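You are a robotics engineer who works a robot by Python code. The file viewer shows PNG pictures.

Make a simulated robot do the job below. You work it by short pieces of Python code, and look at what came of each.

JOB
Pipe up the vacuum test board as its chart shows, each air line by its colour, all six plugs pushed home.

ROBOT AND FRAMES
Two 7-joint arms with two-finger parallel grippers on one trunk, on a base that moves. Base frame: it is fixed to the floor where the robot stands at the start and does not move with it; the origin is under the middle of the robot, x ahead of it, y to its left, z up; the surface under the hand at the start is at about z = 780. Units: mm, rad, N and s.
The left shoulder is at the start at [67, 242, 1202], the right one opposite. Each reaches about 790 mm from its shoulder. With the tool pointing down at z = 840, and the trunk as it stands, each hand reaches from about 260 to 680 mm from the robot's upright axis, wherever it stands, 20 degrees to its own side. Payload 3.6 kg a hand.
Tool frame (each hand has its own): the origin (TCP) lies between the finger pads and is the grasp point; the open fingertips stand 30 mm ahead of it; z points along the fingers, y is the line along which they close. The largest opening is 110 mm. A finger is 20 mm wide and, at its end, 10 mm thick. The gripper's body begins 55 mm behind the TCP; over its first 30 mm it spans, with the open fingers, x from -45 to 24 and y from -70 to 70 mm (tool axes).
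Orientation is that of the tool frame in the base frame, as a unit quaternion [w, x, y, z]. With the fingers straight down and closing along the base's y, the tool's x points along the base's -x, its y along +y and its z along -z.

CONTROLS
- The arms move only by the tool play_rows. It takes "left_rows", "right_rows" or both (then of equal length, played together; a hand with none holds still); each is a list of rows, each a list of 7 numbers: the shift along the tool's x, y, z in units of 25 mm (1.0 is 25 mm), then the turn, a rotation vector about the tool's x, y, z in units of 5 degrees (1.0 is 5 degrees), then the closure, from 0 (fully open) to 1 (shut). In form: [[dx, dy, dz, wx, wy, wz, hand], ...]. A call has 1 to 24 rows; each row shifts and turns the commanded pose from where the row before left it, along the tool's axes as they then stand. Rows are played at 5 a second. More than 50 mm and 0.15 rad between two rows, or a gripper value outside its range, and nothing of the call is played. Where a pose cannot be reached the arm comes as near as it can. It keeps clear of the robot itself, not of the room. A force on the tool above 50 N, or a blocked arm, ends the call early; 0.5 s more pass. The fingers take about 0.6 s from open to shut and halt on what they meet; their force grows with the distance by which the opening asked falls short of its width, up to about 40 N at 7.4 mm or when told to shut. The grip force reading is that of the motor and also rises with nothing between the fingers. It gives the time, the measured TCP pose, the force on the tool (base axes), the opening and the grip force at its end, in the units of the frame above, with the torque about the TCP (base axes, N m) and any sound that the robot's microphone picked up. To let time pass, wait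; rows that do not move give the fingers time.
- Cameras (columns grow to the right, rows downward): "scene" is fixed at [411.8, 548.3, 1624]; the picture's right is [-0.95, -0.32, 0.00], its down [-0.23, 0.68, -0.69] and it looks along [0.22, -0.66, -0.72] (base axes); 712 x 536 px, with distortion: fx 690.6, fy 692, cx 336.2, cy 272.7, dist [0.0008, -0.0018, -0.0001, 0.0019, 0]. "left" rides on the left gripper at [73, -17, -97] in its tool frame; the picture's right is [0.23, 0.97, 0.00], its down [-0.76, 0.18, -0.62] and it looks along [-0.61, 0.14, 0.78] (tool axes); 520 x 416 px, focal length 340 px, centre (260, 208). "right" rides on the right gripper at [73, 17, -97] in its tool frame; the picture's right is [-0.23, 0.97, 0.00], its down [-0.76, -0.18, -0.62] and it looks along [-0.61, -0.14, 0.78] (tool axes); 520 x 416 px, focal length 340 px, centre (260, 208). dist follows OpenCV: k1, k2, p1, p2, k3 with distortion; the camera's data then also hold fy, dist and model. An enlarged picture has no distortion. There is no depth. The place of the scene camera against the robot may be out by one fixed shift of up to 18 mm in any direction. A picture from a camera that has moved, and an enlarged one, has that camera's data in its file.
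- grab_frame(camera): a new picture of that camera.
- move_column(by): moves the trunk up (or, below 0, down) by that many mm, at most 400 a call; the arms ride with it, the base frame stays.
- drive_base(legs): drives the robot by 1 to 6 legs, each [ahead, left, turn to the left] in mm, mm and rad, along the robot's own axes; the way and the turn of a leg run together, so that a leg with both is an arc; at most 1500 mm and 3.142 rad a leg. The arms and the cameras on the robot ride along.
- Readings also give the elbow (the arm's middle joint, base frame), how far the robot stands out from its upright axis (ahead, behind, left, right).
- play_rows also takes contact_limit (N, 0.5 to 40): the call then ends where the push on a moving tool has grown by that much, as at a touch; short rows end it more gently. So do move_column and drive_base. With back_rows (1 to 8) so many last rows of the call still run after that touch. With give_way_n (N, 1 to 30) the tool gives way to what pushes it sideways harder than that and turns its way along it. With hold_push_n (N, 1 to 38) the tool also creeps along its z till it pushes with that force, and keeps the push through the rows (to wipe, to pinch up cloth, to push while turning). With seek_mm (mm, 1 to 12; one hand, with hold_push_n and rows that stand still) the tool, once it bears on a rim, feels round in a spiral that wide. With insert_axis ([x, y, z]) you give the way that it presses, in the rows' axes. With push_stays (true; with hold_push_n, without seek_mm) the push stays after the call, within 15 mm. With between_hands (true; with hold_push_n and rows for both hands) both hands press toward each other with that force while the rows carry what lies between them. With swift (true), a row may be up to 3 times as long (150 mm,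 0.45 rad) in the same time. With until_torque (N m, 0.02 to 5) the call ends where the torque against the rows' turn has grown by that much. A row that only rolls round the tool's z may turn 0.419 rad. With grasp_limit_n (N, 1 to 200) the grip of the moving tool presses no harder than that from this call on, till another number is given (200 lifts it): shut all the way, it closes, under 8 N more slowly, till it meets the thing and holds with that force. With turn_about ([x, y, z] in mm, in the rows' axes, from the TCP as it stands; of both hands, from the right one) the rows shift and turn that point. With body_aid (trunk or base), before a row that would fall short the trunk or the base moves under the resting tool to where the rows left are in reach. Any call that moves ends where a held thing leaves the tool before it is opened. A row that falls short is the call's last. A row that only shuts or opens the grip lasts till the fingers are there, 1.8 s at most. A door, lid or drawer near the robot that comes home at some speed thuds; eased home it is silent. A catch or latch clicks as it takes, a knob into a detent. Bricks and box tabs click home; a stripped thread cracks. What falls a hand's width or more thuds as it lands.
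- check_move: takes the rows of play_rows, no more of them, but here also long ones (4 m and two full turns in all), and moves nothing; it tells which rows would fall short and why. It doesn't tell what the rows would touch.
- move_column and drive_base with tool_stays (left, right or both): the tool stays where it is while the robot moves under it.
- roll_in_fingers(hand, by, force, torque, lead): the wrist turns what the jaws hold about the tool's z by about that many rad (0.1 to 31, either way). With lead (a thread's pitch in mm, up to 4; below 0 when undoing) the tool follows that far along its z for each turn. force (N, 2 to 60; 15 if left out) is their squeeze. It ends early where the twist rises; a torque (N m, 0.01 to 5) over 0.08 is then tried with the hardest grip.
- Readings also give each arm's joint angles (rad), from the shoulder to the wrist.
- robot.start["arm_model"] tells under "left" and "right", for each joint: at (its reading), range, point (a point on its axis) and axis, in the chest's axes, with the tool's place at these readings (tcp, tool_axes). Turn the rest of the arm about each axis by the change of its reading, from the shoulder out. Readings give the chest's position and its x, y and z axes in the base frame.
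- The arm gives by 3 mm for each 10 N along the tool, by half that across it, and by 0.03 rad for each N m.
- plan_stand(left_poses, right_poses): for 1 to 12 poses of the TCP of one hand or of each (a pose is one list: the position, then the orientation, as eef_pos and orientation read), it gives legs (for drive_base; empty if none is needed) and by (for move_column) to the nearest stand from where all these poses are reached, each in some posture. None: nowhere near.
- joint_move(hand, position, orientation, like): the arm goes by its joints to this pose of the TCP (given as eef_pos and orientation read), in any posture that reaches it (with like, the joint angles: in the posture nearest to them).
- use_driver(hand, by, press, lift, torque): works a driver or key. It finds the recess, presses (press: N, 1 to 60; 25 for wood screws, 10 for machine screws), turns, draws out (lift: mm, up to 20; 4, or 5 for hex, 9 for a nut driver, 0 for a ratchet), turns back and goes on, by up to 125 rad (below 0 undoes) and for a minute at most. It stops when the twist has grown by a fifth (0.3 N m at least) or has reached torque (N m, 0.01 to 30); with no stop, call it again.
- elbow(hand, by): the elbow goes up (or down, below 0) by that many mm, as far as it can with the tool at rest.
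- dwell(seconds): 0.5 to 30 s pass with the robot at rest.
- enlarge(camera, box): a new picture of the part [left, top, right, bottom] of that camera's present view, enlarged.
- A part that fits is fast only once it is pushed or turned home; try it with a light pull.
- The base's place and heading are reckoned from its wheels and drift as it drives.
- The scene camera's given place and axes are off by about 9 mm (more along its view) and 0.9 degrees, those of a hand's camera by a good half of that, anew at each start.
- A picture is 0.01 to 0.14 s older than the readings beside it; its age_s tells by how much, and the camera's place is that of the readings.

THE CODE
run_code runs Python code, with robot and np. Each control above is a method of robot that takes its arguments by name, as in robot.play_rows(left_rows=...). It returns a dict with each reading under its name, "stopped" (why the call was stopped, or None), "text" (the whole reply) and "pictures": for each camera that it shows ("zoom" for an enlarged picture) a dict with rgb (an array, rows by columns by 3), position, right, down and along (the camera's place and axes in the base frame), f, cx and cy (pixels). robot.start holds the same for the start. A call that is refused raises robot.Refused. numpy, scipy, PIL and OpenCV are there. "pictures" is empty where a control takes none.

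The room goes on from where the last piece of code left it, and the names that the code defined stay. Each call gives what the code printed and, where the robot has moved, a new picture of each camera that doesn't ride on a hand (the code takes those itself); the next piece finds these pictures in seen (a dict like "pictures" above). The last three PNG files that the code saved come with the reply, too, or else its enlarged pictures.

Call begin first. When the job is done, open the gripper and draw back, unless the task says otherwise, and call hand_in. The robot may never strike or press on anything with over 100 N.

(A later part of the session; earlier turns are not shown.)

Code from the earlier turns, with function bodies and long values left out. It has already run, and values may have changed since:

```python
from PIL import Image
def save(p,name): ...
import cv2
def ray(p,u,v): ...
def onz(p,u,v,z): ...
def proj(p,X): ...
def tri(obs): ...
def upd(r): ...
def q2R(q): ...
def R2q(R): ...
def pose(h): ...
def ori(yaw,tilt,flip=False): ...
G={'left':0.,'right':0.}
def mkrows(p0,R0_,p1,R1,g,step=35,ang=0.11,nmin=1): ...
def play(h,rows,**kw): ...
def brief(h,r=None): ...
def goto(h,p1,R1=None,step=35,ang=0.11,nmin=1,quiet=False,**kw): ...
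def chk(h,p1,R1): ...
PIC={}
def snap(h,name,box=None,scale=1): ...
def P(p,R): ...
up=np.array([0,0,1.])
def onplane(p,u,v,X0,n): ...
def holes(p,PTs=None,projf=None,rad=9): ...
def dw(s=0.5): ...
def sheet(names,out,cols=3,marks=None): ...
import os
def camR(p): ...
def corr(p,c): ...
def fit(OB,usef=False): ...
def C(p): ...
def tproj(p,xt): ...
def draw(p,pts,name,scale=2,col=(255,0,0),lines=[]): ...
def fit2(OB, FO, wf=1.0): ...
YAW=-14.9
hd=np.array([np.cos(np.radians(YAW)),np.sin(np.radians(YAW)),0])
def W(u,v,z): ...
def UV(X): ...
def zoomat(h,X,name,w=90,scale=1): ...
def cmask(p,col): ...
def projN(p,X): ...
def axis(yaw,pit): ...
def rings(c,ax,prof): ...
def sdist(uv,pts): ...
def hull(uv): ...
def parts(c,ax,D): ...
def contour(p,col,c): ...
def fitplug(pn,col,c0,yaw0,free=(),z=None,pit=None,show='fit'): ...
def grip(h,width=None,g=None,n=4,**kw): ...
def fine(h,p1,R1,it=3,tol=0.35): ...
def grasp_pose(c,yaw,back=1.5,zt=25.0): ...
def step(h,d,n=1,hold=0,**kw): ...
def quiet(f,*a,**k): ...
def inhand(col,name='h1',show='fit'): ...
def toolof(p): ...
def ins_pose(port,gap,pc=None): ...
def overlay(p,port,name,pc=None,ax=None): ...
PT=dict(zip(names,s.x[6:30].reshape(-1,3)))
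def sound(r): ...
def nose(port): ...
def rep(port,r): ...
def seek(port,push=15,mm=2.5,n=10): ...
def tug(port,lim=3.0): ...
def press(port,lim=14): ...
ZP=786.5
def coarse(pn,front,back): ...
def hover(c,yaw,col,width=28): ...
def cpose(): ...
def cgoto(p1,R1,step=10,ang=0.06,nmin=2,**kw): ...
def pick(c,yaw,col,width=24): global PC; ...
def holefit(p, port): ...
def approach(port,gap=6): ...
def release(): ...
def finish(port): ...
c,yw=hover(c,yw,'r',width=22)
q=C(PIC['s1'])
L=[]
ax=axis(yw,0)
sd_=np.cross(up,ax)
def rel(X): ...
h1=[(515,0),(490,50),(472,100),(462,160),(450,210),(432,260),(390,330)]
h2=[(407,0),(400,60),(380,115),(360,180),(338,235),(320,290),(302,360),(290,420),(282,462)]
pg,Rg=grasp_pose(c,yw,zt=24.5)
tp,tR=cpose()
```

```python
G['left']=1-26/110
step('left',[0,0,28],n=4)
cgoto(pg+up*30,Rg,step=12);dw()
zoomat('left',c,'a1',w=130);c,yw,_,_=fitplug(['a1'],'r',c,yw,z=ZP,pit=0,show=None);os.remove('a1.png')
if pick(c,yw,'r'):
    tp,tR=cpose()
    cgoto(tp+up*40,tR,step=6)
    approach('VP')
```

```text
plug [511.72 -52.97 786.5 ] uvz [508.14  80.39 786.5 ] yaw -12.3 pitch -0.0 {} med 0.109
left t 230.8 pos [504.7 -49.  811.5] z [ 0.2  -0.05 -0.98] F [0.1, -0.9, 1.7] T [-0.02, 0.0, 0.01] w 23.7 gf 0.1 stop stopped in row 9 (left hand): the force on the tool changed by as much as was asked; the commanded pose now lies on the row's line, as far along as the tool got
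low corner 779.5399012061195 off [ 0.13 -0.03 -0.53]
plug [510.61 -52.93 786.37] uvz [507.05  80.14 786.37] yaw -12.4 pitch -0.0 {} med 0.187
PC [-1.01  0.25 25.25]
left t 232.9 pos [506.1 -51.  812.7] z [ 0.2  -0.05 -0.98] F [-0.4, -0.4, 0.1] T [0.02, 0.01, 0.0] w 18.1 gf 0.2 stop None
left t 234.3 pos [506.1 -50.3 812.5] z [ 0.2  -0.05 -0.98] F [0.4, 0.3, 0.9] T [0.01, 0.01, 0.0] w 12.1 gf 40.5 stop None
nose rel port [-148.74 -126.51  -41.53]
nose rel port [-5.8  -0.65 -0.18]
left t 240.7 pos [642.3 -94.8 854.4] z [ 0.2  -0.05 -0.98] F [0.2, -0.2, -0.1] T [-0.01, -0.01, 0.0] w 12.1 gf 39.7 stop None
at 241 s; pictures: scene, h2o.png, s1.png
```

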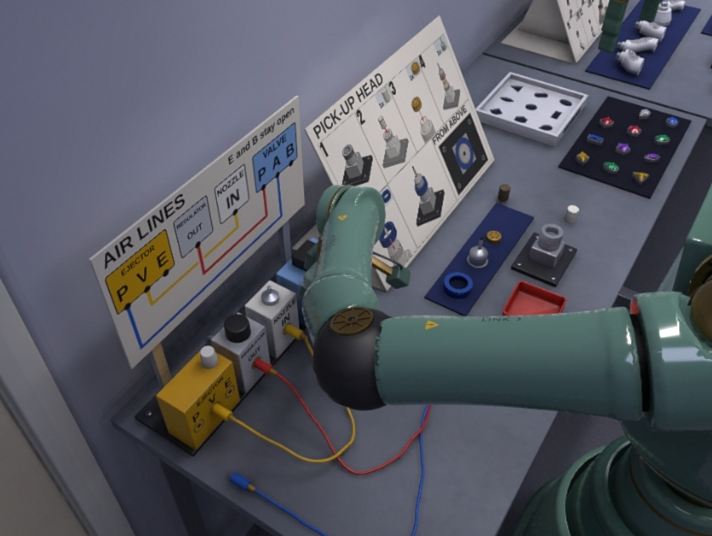

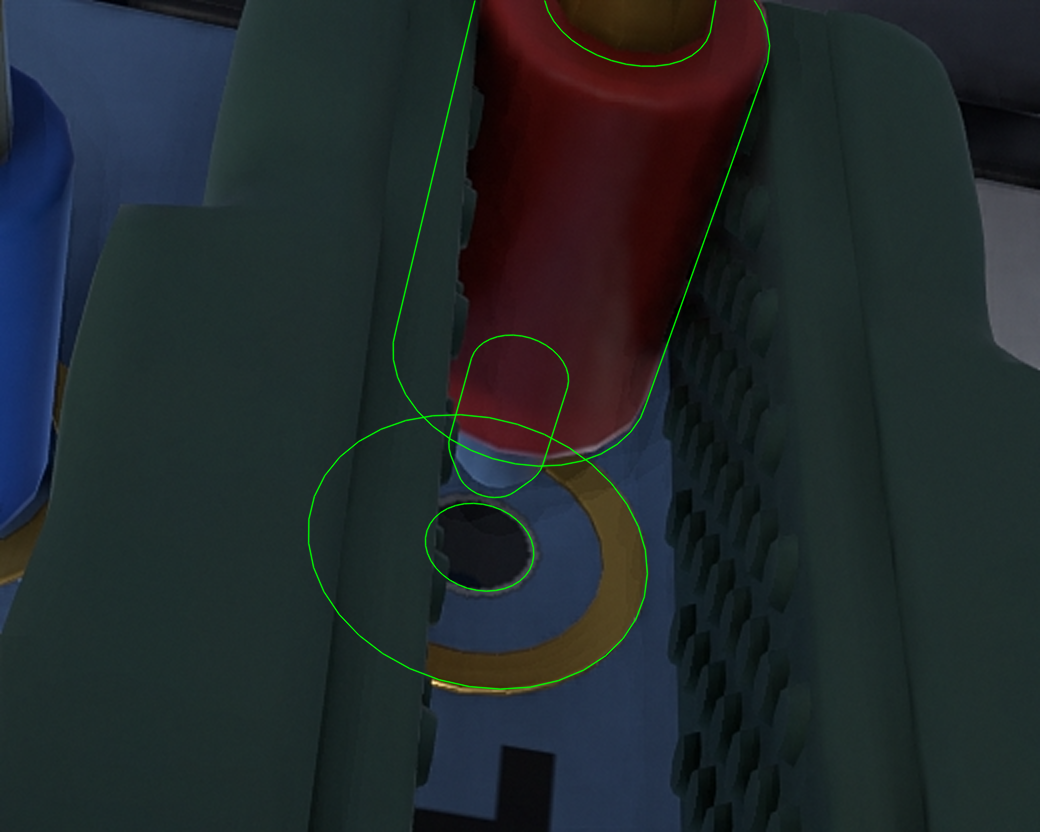

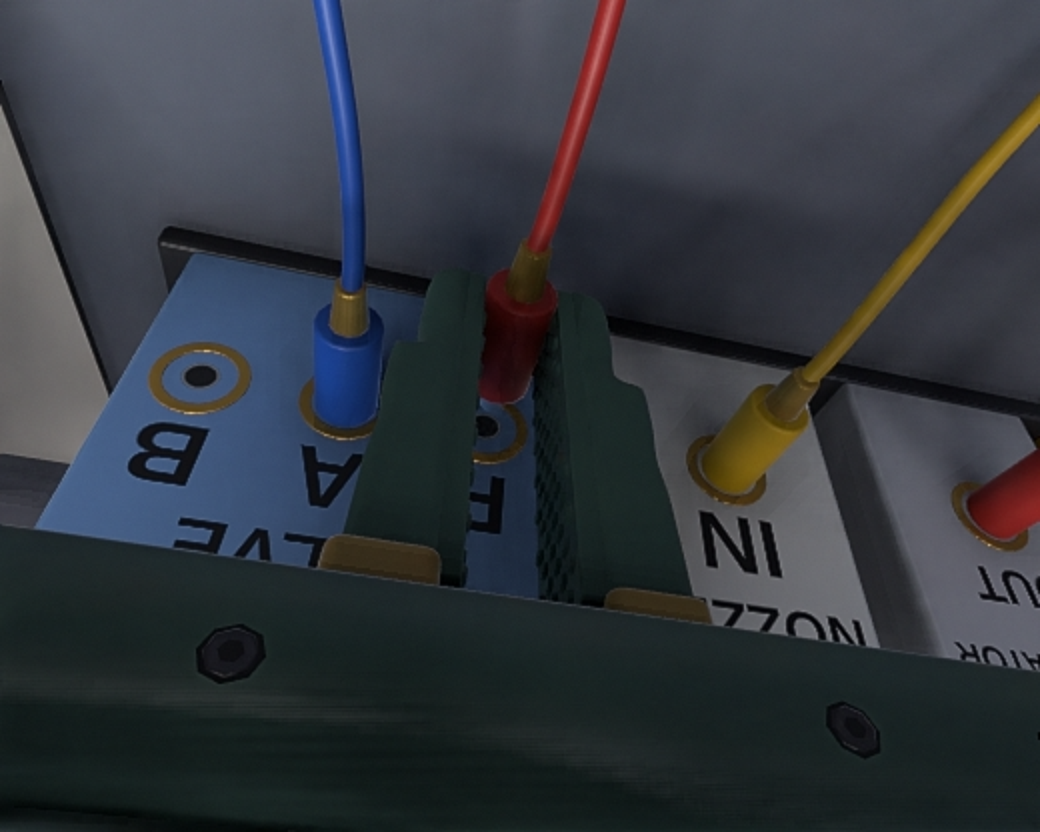

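```python
step('left',W(3.2,0.2,0.3),n=3);dw();print(nose('VP'))
r=seek('VP');brief('left')
ok=any('snap' in s for s in sound(r))
if ok and finish('VP'):
    goto('left',W(610,110,935),ori(YAW,5))
    G['left']=0.0
    goto('left',W(590,320,930),ori(YAW,-5));dw()
snap('left','s2',scale=2)
```

```text
[-2.24 -0.29  1.25]
['clock: 246.4', 'left_eef_pos: [659.1, -97.9, 857.2]', 'left_wrist_force: [-4.1, 1.5, 0.1]', 'left_mean force: [-6.27, 2.02, 0.19]', 'left_ft_torque: [0.01, 0.03, -0.01]', 'left_gripper_width: 12.1', 'left_grip_force: 39.9', 'the left tool went since the first touch: [7.8, -2.1, 1.2]', 'heard: snap', 'stopped in row 10 (left hand): it sank and bears again, or is held from two sides; the commanded pose is now the measured one']
nose [ 9.82 -0.78  1.03] F [-4.35  0.4   0.1 ] T [ 0.    0.03 -0.01] w 12.1 ['heard: snap'] stopped in row 10 (left hand): it sank and bears again, or is held fro
left t 246.4 pos [659.1 -97.9 857.2] z [ 0.14 -0.03 -0.99] F [-4.1, 1.5, 0.1] T [0.01, 0.03, -0.01] w 12.1 gf 39.9 stop stopped in row 10 (left hand): it sank and bears again, or is held from two sides; the commanded pose is now the measured one
nose [ 9.28 -1.38  0.51] F [ 1.28  0.65 -1.7 ] T [ 0.02 -0.04  0.04] w 12.1 [] stopped in row 12 (left hand): the force on the tool changed by as muc
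nose [ 9.27 -0.85  0.58] F [-12.21   0.79   3.  ] T [0.05 0.18 0.03] w 12.1 [] 
unloaded -0.9928217153048556
left t 255.6 pos [658.  -99.7 855.6] z [ 0.15 -0.04 -0.99] F [0.1, 0.0, -0.3] T [0.0, 0.03, 0.0] w 20.6 gf 0.1 stop None
left t 257.9 pos [649.3 -97.1 899.6] z [ 0.15 -0.04 -0.99] F [-1.0, -0.8, 0.0] T [-0.03, -0.04, -0.01] w 20.6 gf 0.1 stop None
   err [-0.02  0.41 -0.46] [0. 0. 0.]
left t 258.8 pos [617.5 -50.7 934.6] z [ 0.09 -0.02 -1.  ] F [0.9, 0.3, -0.7] T [0.0, 0.01, 0.03] w 20.6 gf 0.0 stop None
   err [-0.27 -0.15 -0.4 ] [-0.03 -0.09 -0.4 ]
left t 260.6 pos [653.  157.7 931.4] z [-0.09  0.02 -1.  ] F [-0.4, -0.1, 0.1] T [-0.02, 0.02, -0.01] w 109.4 gf 0.1 stop None
   err [0.56 0.17 1.4 ] [ 0.06  0.2  -0.18]
at 261 s; pictures: scene, s2.png
```

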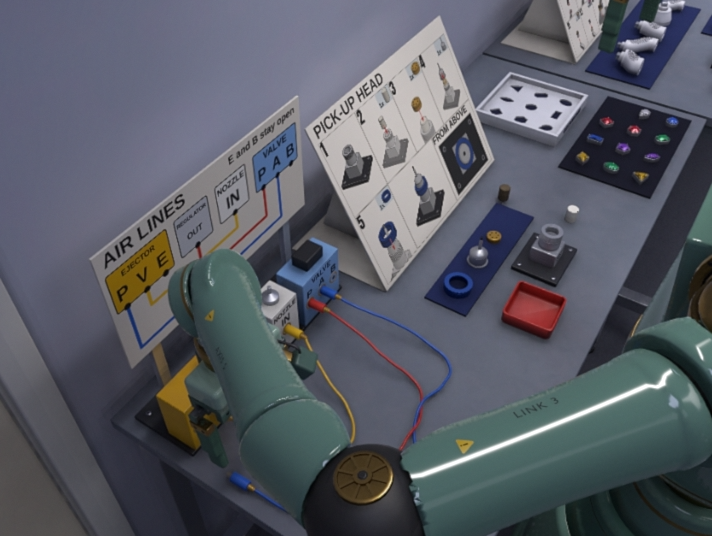

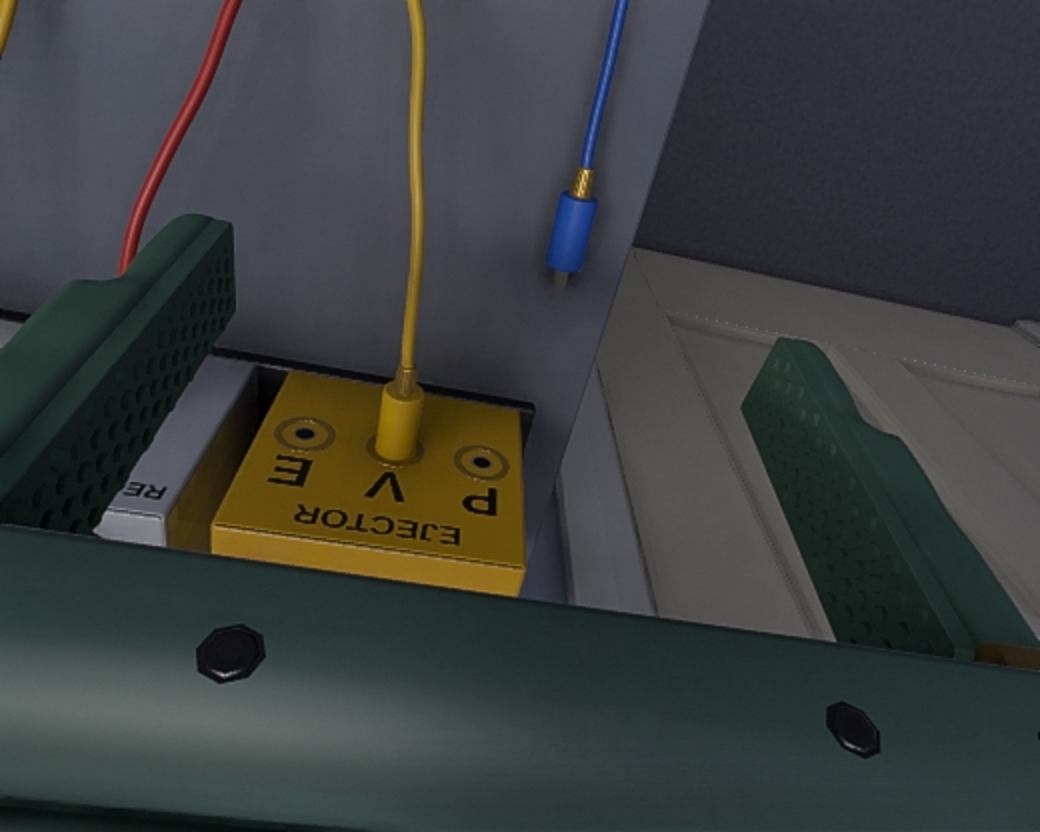

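```python
c,yw=coarse('s2',(560,283),(586,170))
c,yw=hover(c,yw,'b')
```

```text
coarse [601.37 347.65 786.5 ] -12.52373820359414
every row is in reach
left t 263.1 pos [663.8 182.3 841.1] z [ 0.2  -0.04 -0.98] F [0.2, -0.3, -0.4] T [-0.02, 0.0, 0.0] w 28.1 gf 0.0 stop None
   err [-0.31 -0.46  0.64] [ 0.32  0.06 -0.38]
plug [669.15 180.53 786.5 ] uvz [600.23 346.52 786.5 ] yaw -12.7 pitch -0.0 {} med 0.174
at 264 s; pictures: scene, fit.png, s1.png
```

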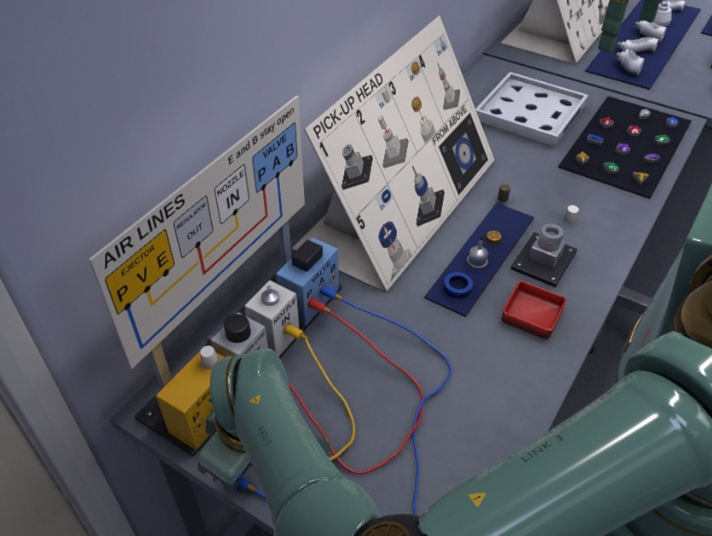

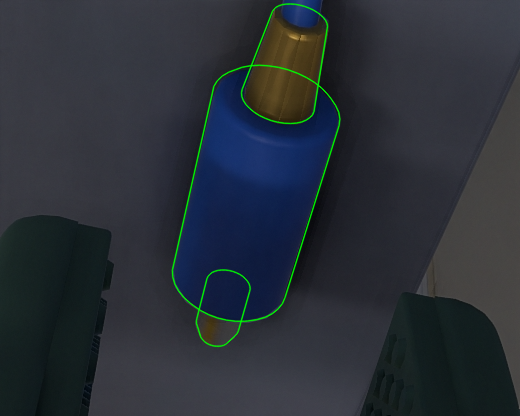

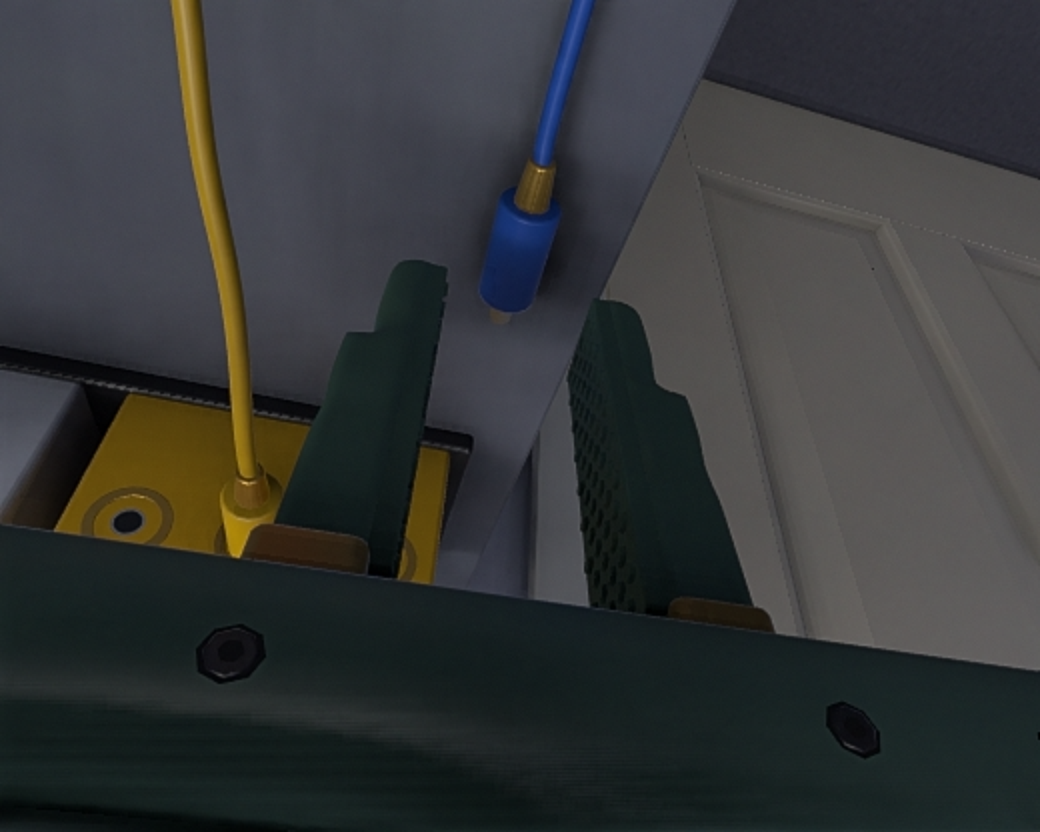

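```python
if pick(c,yw,'b'):
    tp,tR=cpose()
    cgoto(tp+up*35,tR,step=6)
    approach('EP')
```

```text
left t 267.1 pos [663.2 182.3 811.1] z [ 0.21 -0.04 -0.98] F [-0.4, 0.3, 1.5] T [0.06, 0.04, 0.01] w 24.1 gf 0.0 stop stopped in row 10 (left hand): the force on the tool changed by as much as was asked; the commanded pose now lies on the row's line, as far along as the tool got
low corner 779.7023473399062 off [-1.59  0.79 -0.35]
plug [670.4  181.07 786.6 ] uvz [601.3  347.36 786.6 ] yaw -14.0 pitch -0.0 {} med 0.156
PC [-0.39  0.09 25.77]
left t 268.9 pos [663.1 183.9 812.9] z [ 0.21 -0.05 -0.98] F [0.2, -0.1, -0.7] T [-0.02, 0.03, 0.02] w 17.9 gf 0.2 stop None
left t 270.7 pos [663.3 183.9 812.9] z [ 0.21 -0.05 -0.98] F [0.3, 0.6, 0.6] T [0.01, -0.01, -0.01] w 12.2 gf 40.0 stop None
nose rel port [-56.86 140.37 -42.03]
nose rel port [-6.26  1.31 -0.23]
left t 275.2 pos [708.1 155.1 854.3] z [ 0.21 -0.05 -0.98] F [0.0, 0.5, 0.0] T [0.01, 0.0, 0.04] w 12.2 gf 40.4 stop None
at 275 s; pictures: scene, h2o.png, s1.png
```

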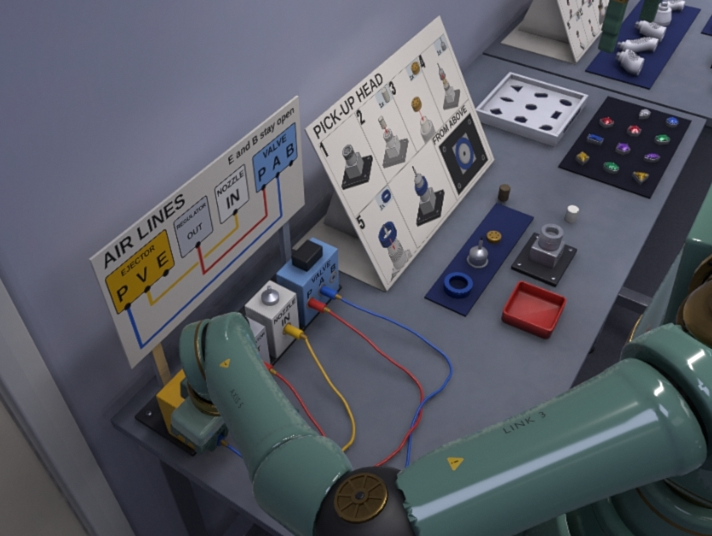

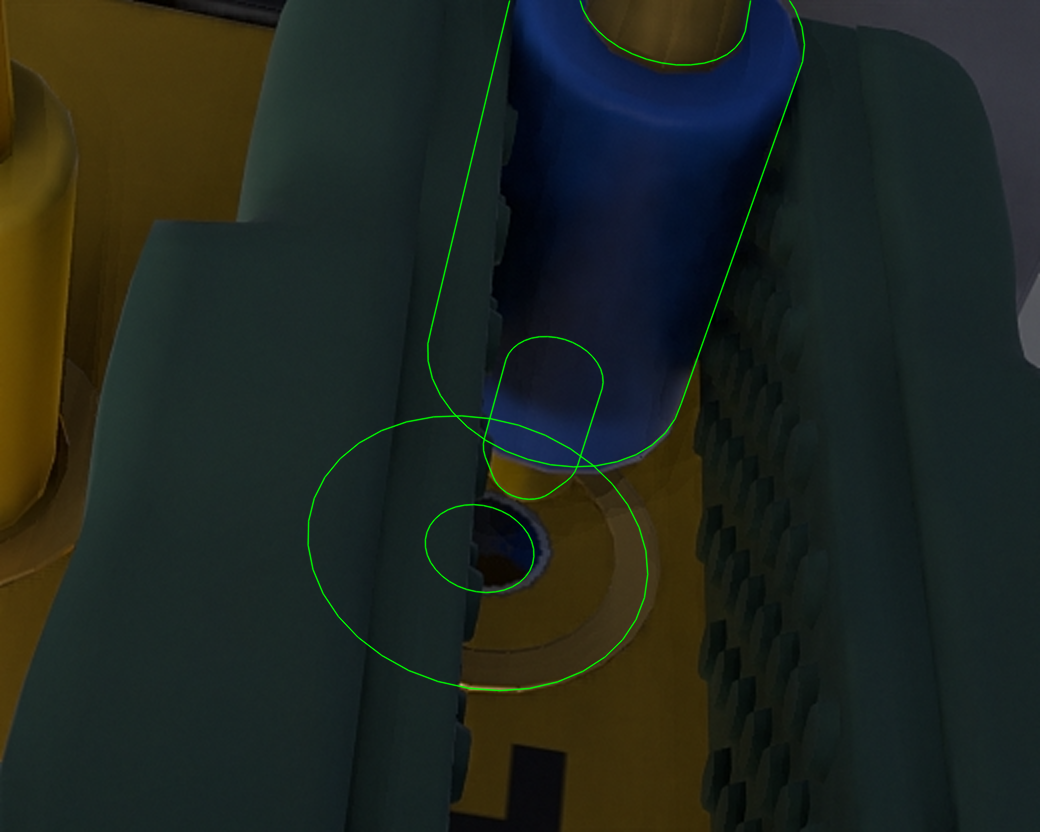

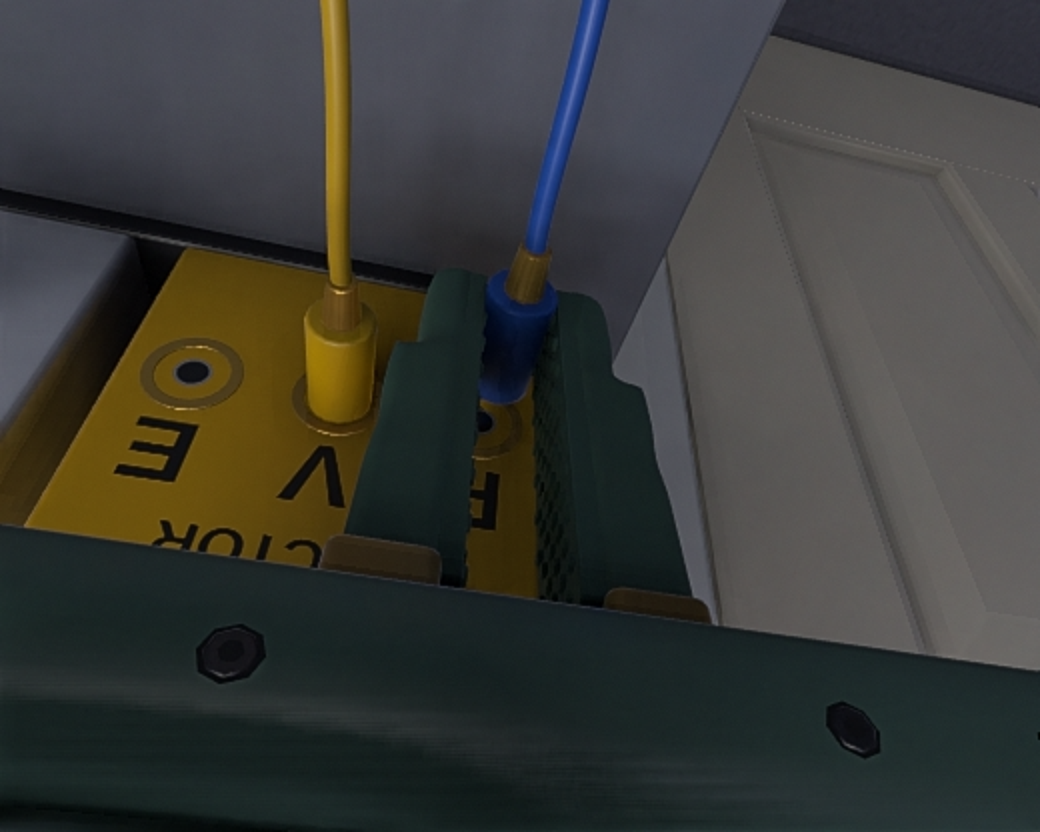

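```python
step('left',W(3.5,-1.0,0.0),n=3);dw();print(nose('EP'))
r=seek('EP');brief('left')
ok=any('snap' in s for s in sound(r))
if ok and finish('EP'):
    goto('left',W(610,310,935),ori(YAW,5))
    G['left']=0.0
    goto('left',W(520,190,1000),ori(YAW,0));dw()
snap('left','s2',scale=2)
```

```text
[-2.53  0.96 -1.23]
['clock: 281.1', 'left_eef_pos: [726.0, 150.6, 857.0]', 'left_wrist_force: [-5.2, -0.4, 1.7]', 'left_mean force: [-6.95, 1.23, 1.25]', 'left_ft_torque: [-0.02, 0.06, -0.02]', 'left_gripper_width: 12.2', 'left_grip_force: 39.6', 'the left tool went since the first touch: [8.2, -1.5, 2.1]', 'heard: snap', 'stopped in row 10 (left hand): it sank and bears again, or is held from two sides; the commanded pose is now the measured one']
nose [8.96 0.63 1.21] F [-4.92 -1.72  1.7 ] T [-0.03  0.05 -0.02] w 12.2 ['heard: snap'] stopped in row 10 (left hand): it sank and bears again, or is held fro
left t 281.1 pos [726.  150.6 857. ] z [ 0.12 -0.05 -0.99] F [-5.2, -0.4, 1.7] T [-0.02, 0.06, -0.02] w 12.2 gf 39.6 stop stopped in row 10 (left hand): it sank and bears again, or is held from two sides; the commanded pose is now the measured one
nose [ 7.72  0.47 -0.74] F [7.75 0.82 2.1 ] T [ 0.04 -0.27  0.01] w 12.2 [] 
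nose [8.93 0.03 0.25] F [-7.87 -1.16  5.4 ] T [-0.01  0.06 -0.05] w 12.2 [] 
unloaded -1.9670820268201232
left t 289.0 pos [724.6 149.9 854.2] z [ 0.12 -0.05 -0.99] F [-0.1, 0.7, -0.3] T [0.02, -0.01, -0.02] w 21.2 gf 0.1 stop None
left t 291.2 pos [716.9 152.4 899.1] z [ 0.12 -0.05 -0.99] F [-0.8, -0.1, -0.4] T [0.0, 0.0, -0.03] w 21.2 gf 0.1 stop None
   err [-0.36 -0.28  0.28] [0. 0. 0.]
left t 292.1 pos [670.2 145.7 934.5] z [ 0.09 -0.02 -1.  ] F [-0.3, 0.9, 0.5] T [-0.03, -0.02, 0.01] w 21.2 gf 0.0 stop None
   err [ 1.    2.97 -0.5 ] [ 0.18 -0.11 -0.17]
left t 293.6 pos [ 553.1   48.4 1000.1] z [-0. -0. -1.] F [1.0, -0.1, -0.3] T [-0.02, 0.03, 0.0] w 110.0 gf 0.0 stop None
   err [ 1.73 -1.5   0.1 ] [-0.08  0.24 -0.03]
at 294 s; pictures: scene, s2.png
```

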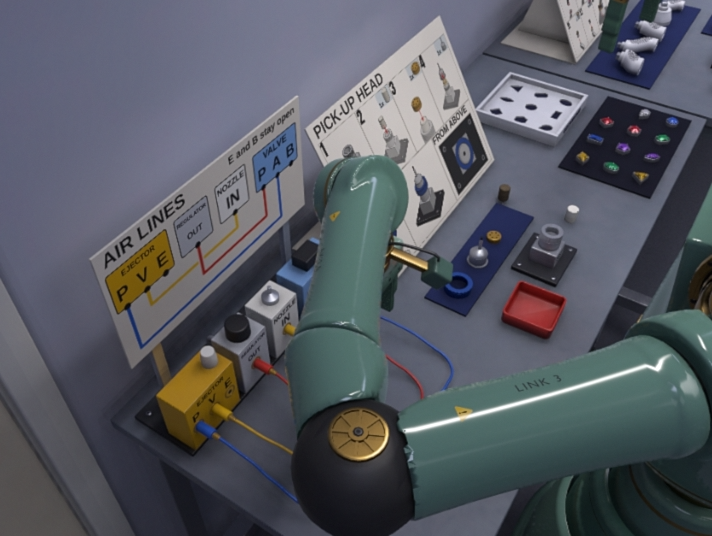

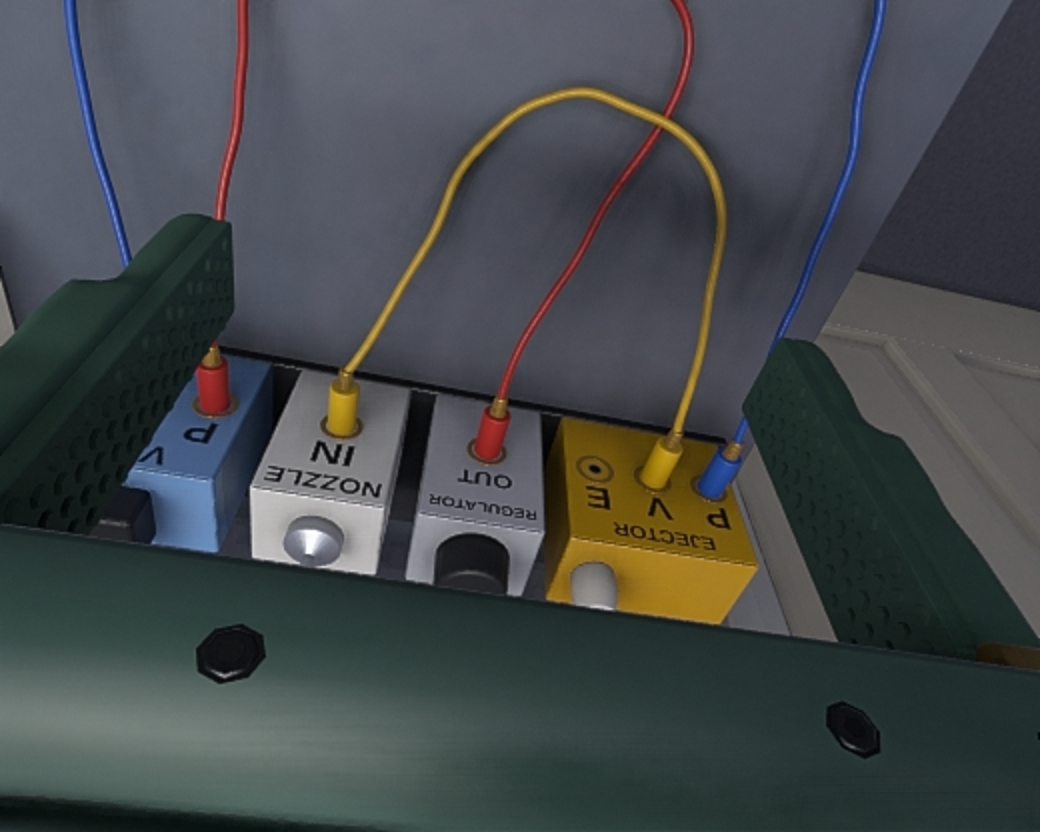

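```python
G['left']=1-75/110
Rv=ori(YAW-75,0)
print(chk('left',W(595,385,925),Rv))
shots=[]
for v,ks in((385,['EP','EV']),(280,['OUT']),(205,['IN']),(135,['VP','VA'])):
    r=goto('left',W(595,v,925),Rv,step=25,quiet=True)
    if r['stopped']:print(r['stopped']);break
    dw()
    for k in ks:
        zoomat('left',PT[k]-hd*12,'v'+k,w=87);os.remove('v'+k+'.png');shots.append('v'+k)
ims=[]
for n in shots:
    im=(255*(PIC[n]['rgb']/255.)**0.7).astype(np.uint8).copy();cv2.putText(im,n[1:],(10,30),0,1,(255,255,255),2);ims.append(im)
Image.fromarray(np.vstack([np.hstack(ims[:3]),np.hstack(ims[3:])])).save('sheet.png')
```

```text
every row is in reach
at 303 s; pictures: scene, sheet.png
```

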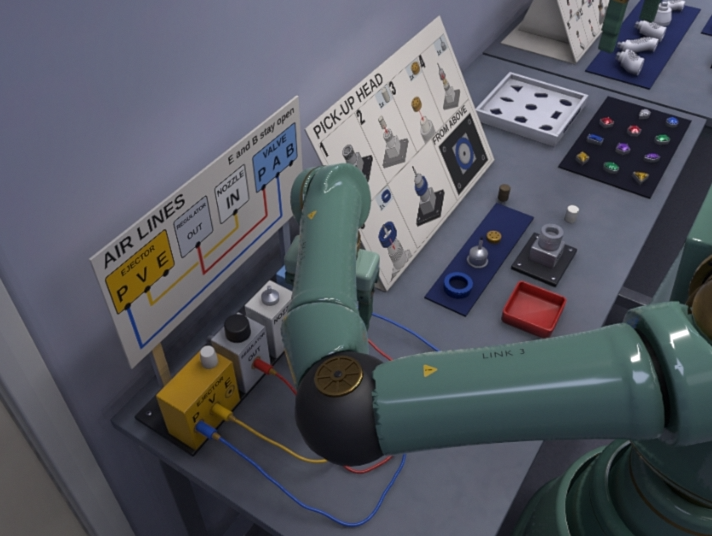

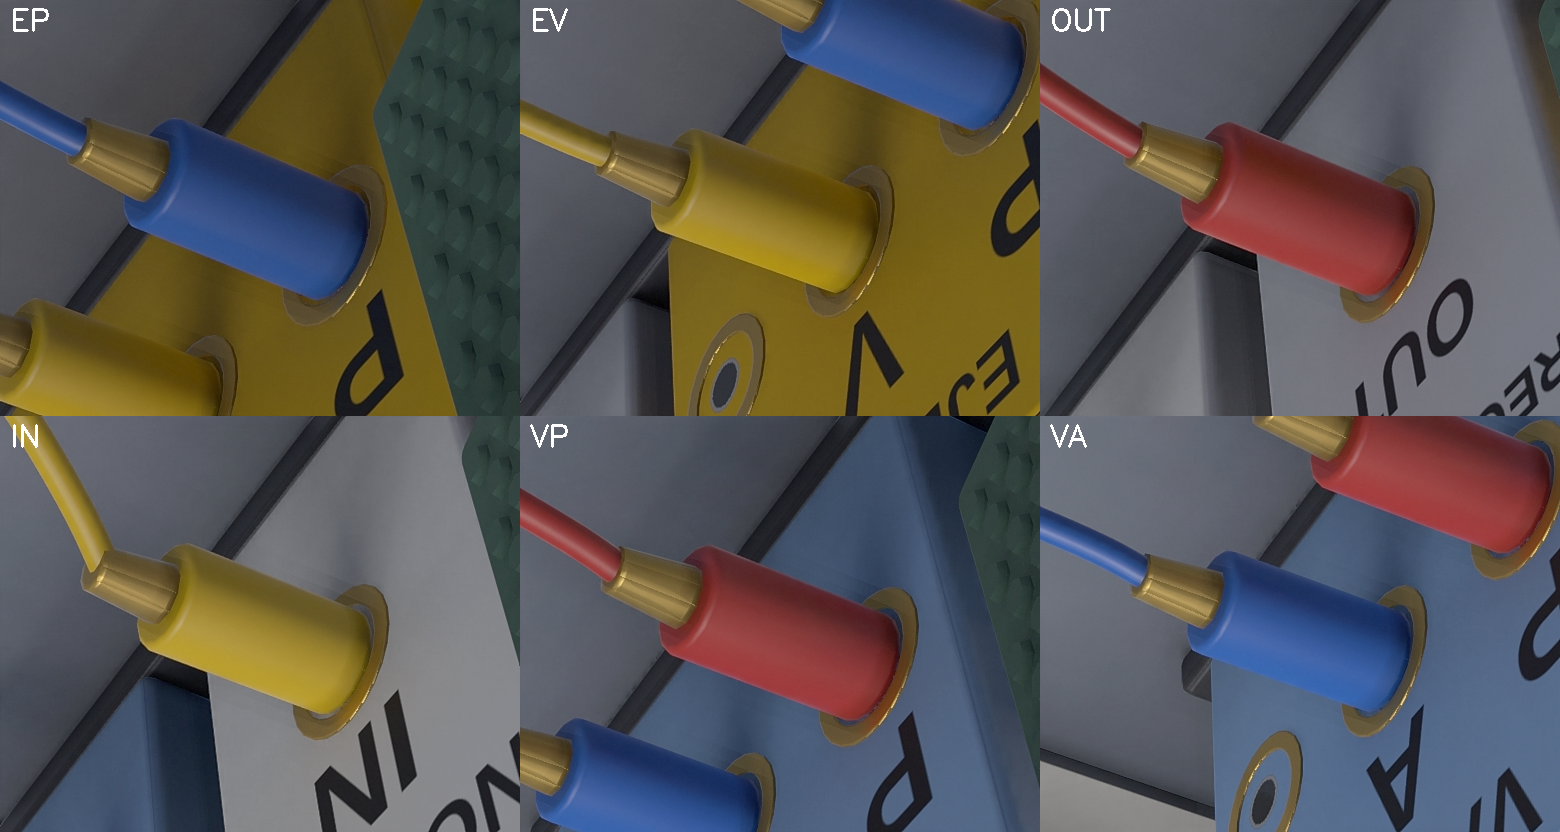

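```python
goto('left',W(540,150,1010),ori(YAW-30,0),step=25)
G['left']=0.0
print(chk('left',W(430,120,1150),ori(YAW,10)))
goto('left',W(430,120,1150),ori(YAW,10),step=25);dw(3)
p=snap('left','s2');Image.fromarray(p['rgb'][::-1,::-1]).resize((1040,832),Image.BICUBIC).save('s2.png')
snap('scene','z1',box=[70,80,470,536],scale=1.5)
```

```text
left t 305.0 pos [ 560.3    7.5 1010.8] z [ 0.  0. -1.] F [-0.2, 0.6, -0.4] T [-0.01, -0.01, -0.01] w 75.0 gf 0.0 stop None
   err [-0.11  1.4   0.8 ] [0.   0.   0.49]
every row is in reach
left t 307.1 pos [ 445.3    4.1 1149.9] z [ 0.17 -0.05 -0.98] F [-0.3, -0.1, 0.2] T [-0.01, -0.02, 0.0] w 109.7 gf 0.0 stop None
   err [-1.1 -1.3 -0.1] [-0.06  0.06 -0.1 ]
at 310 s; pictures: scene, s2.png, z1.png
```

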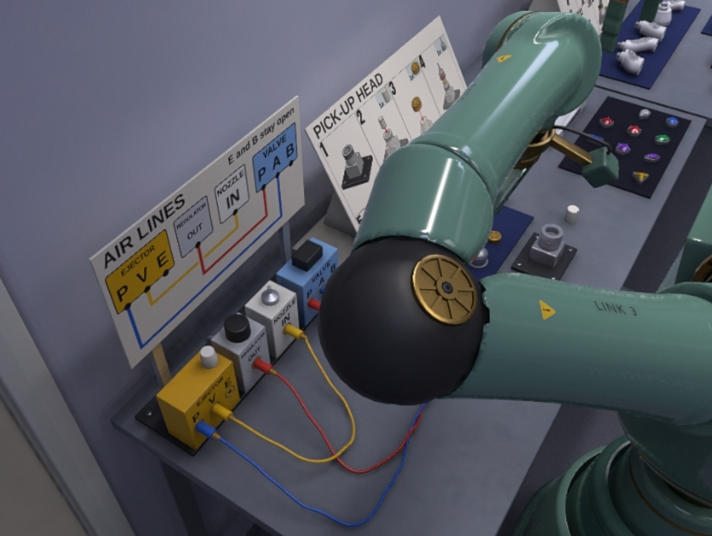

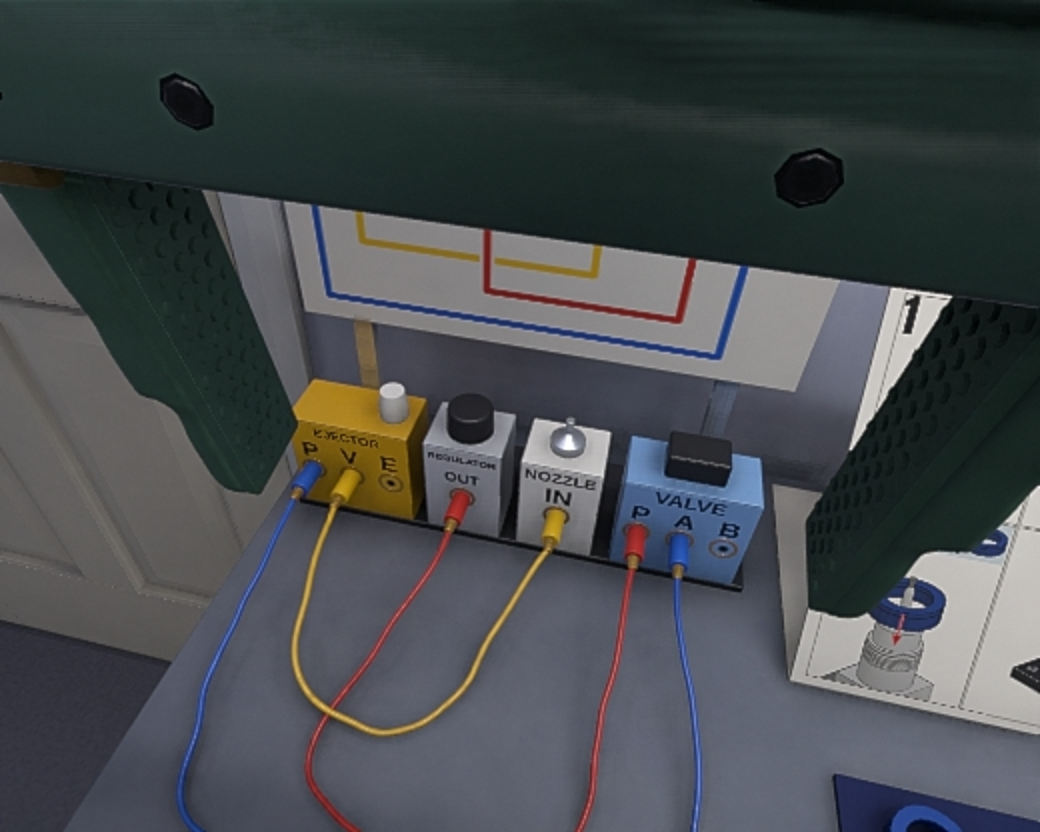

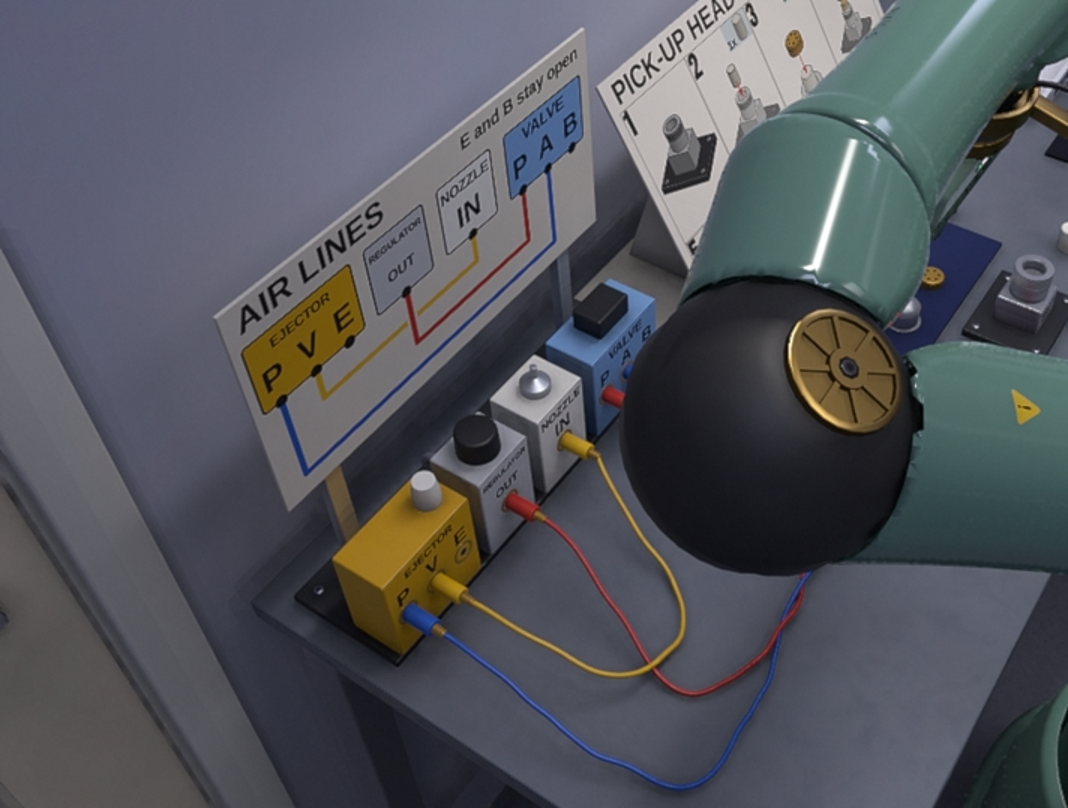

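Request:
hand_in()

```text
Handed in.
```

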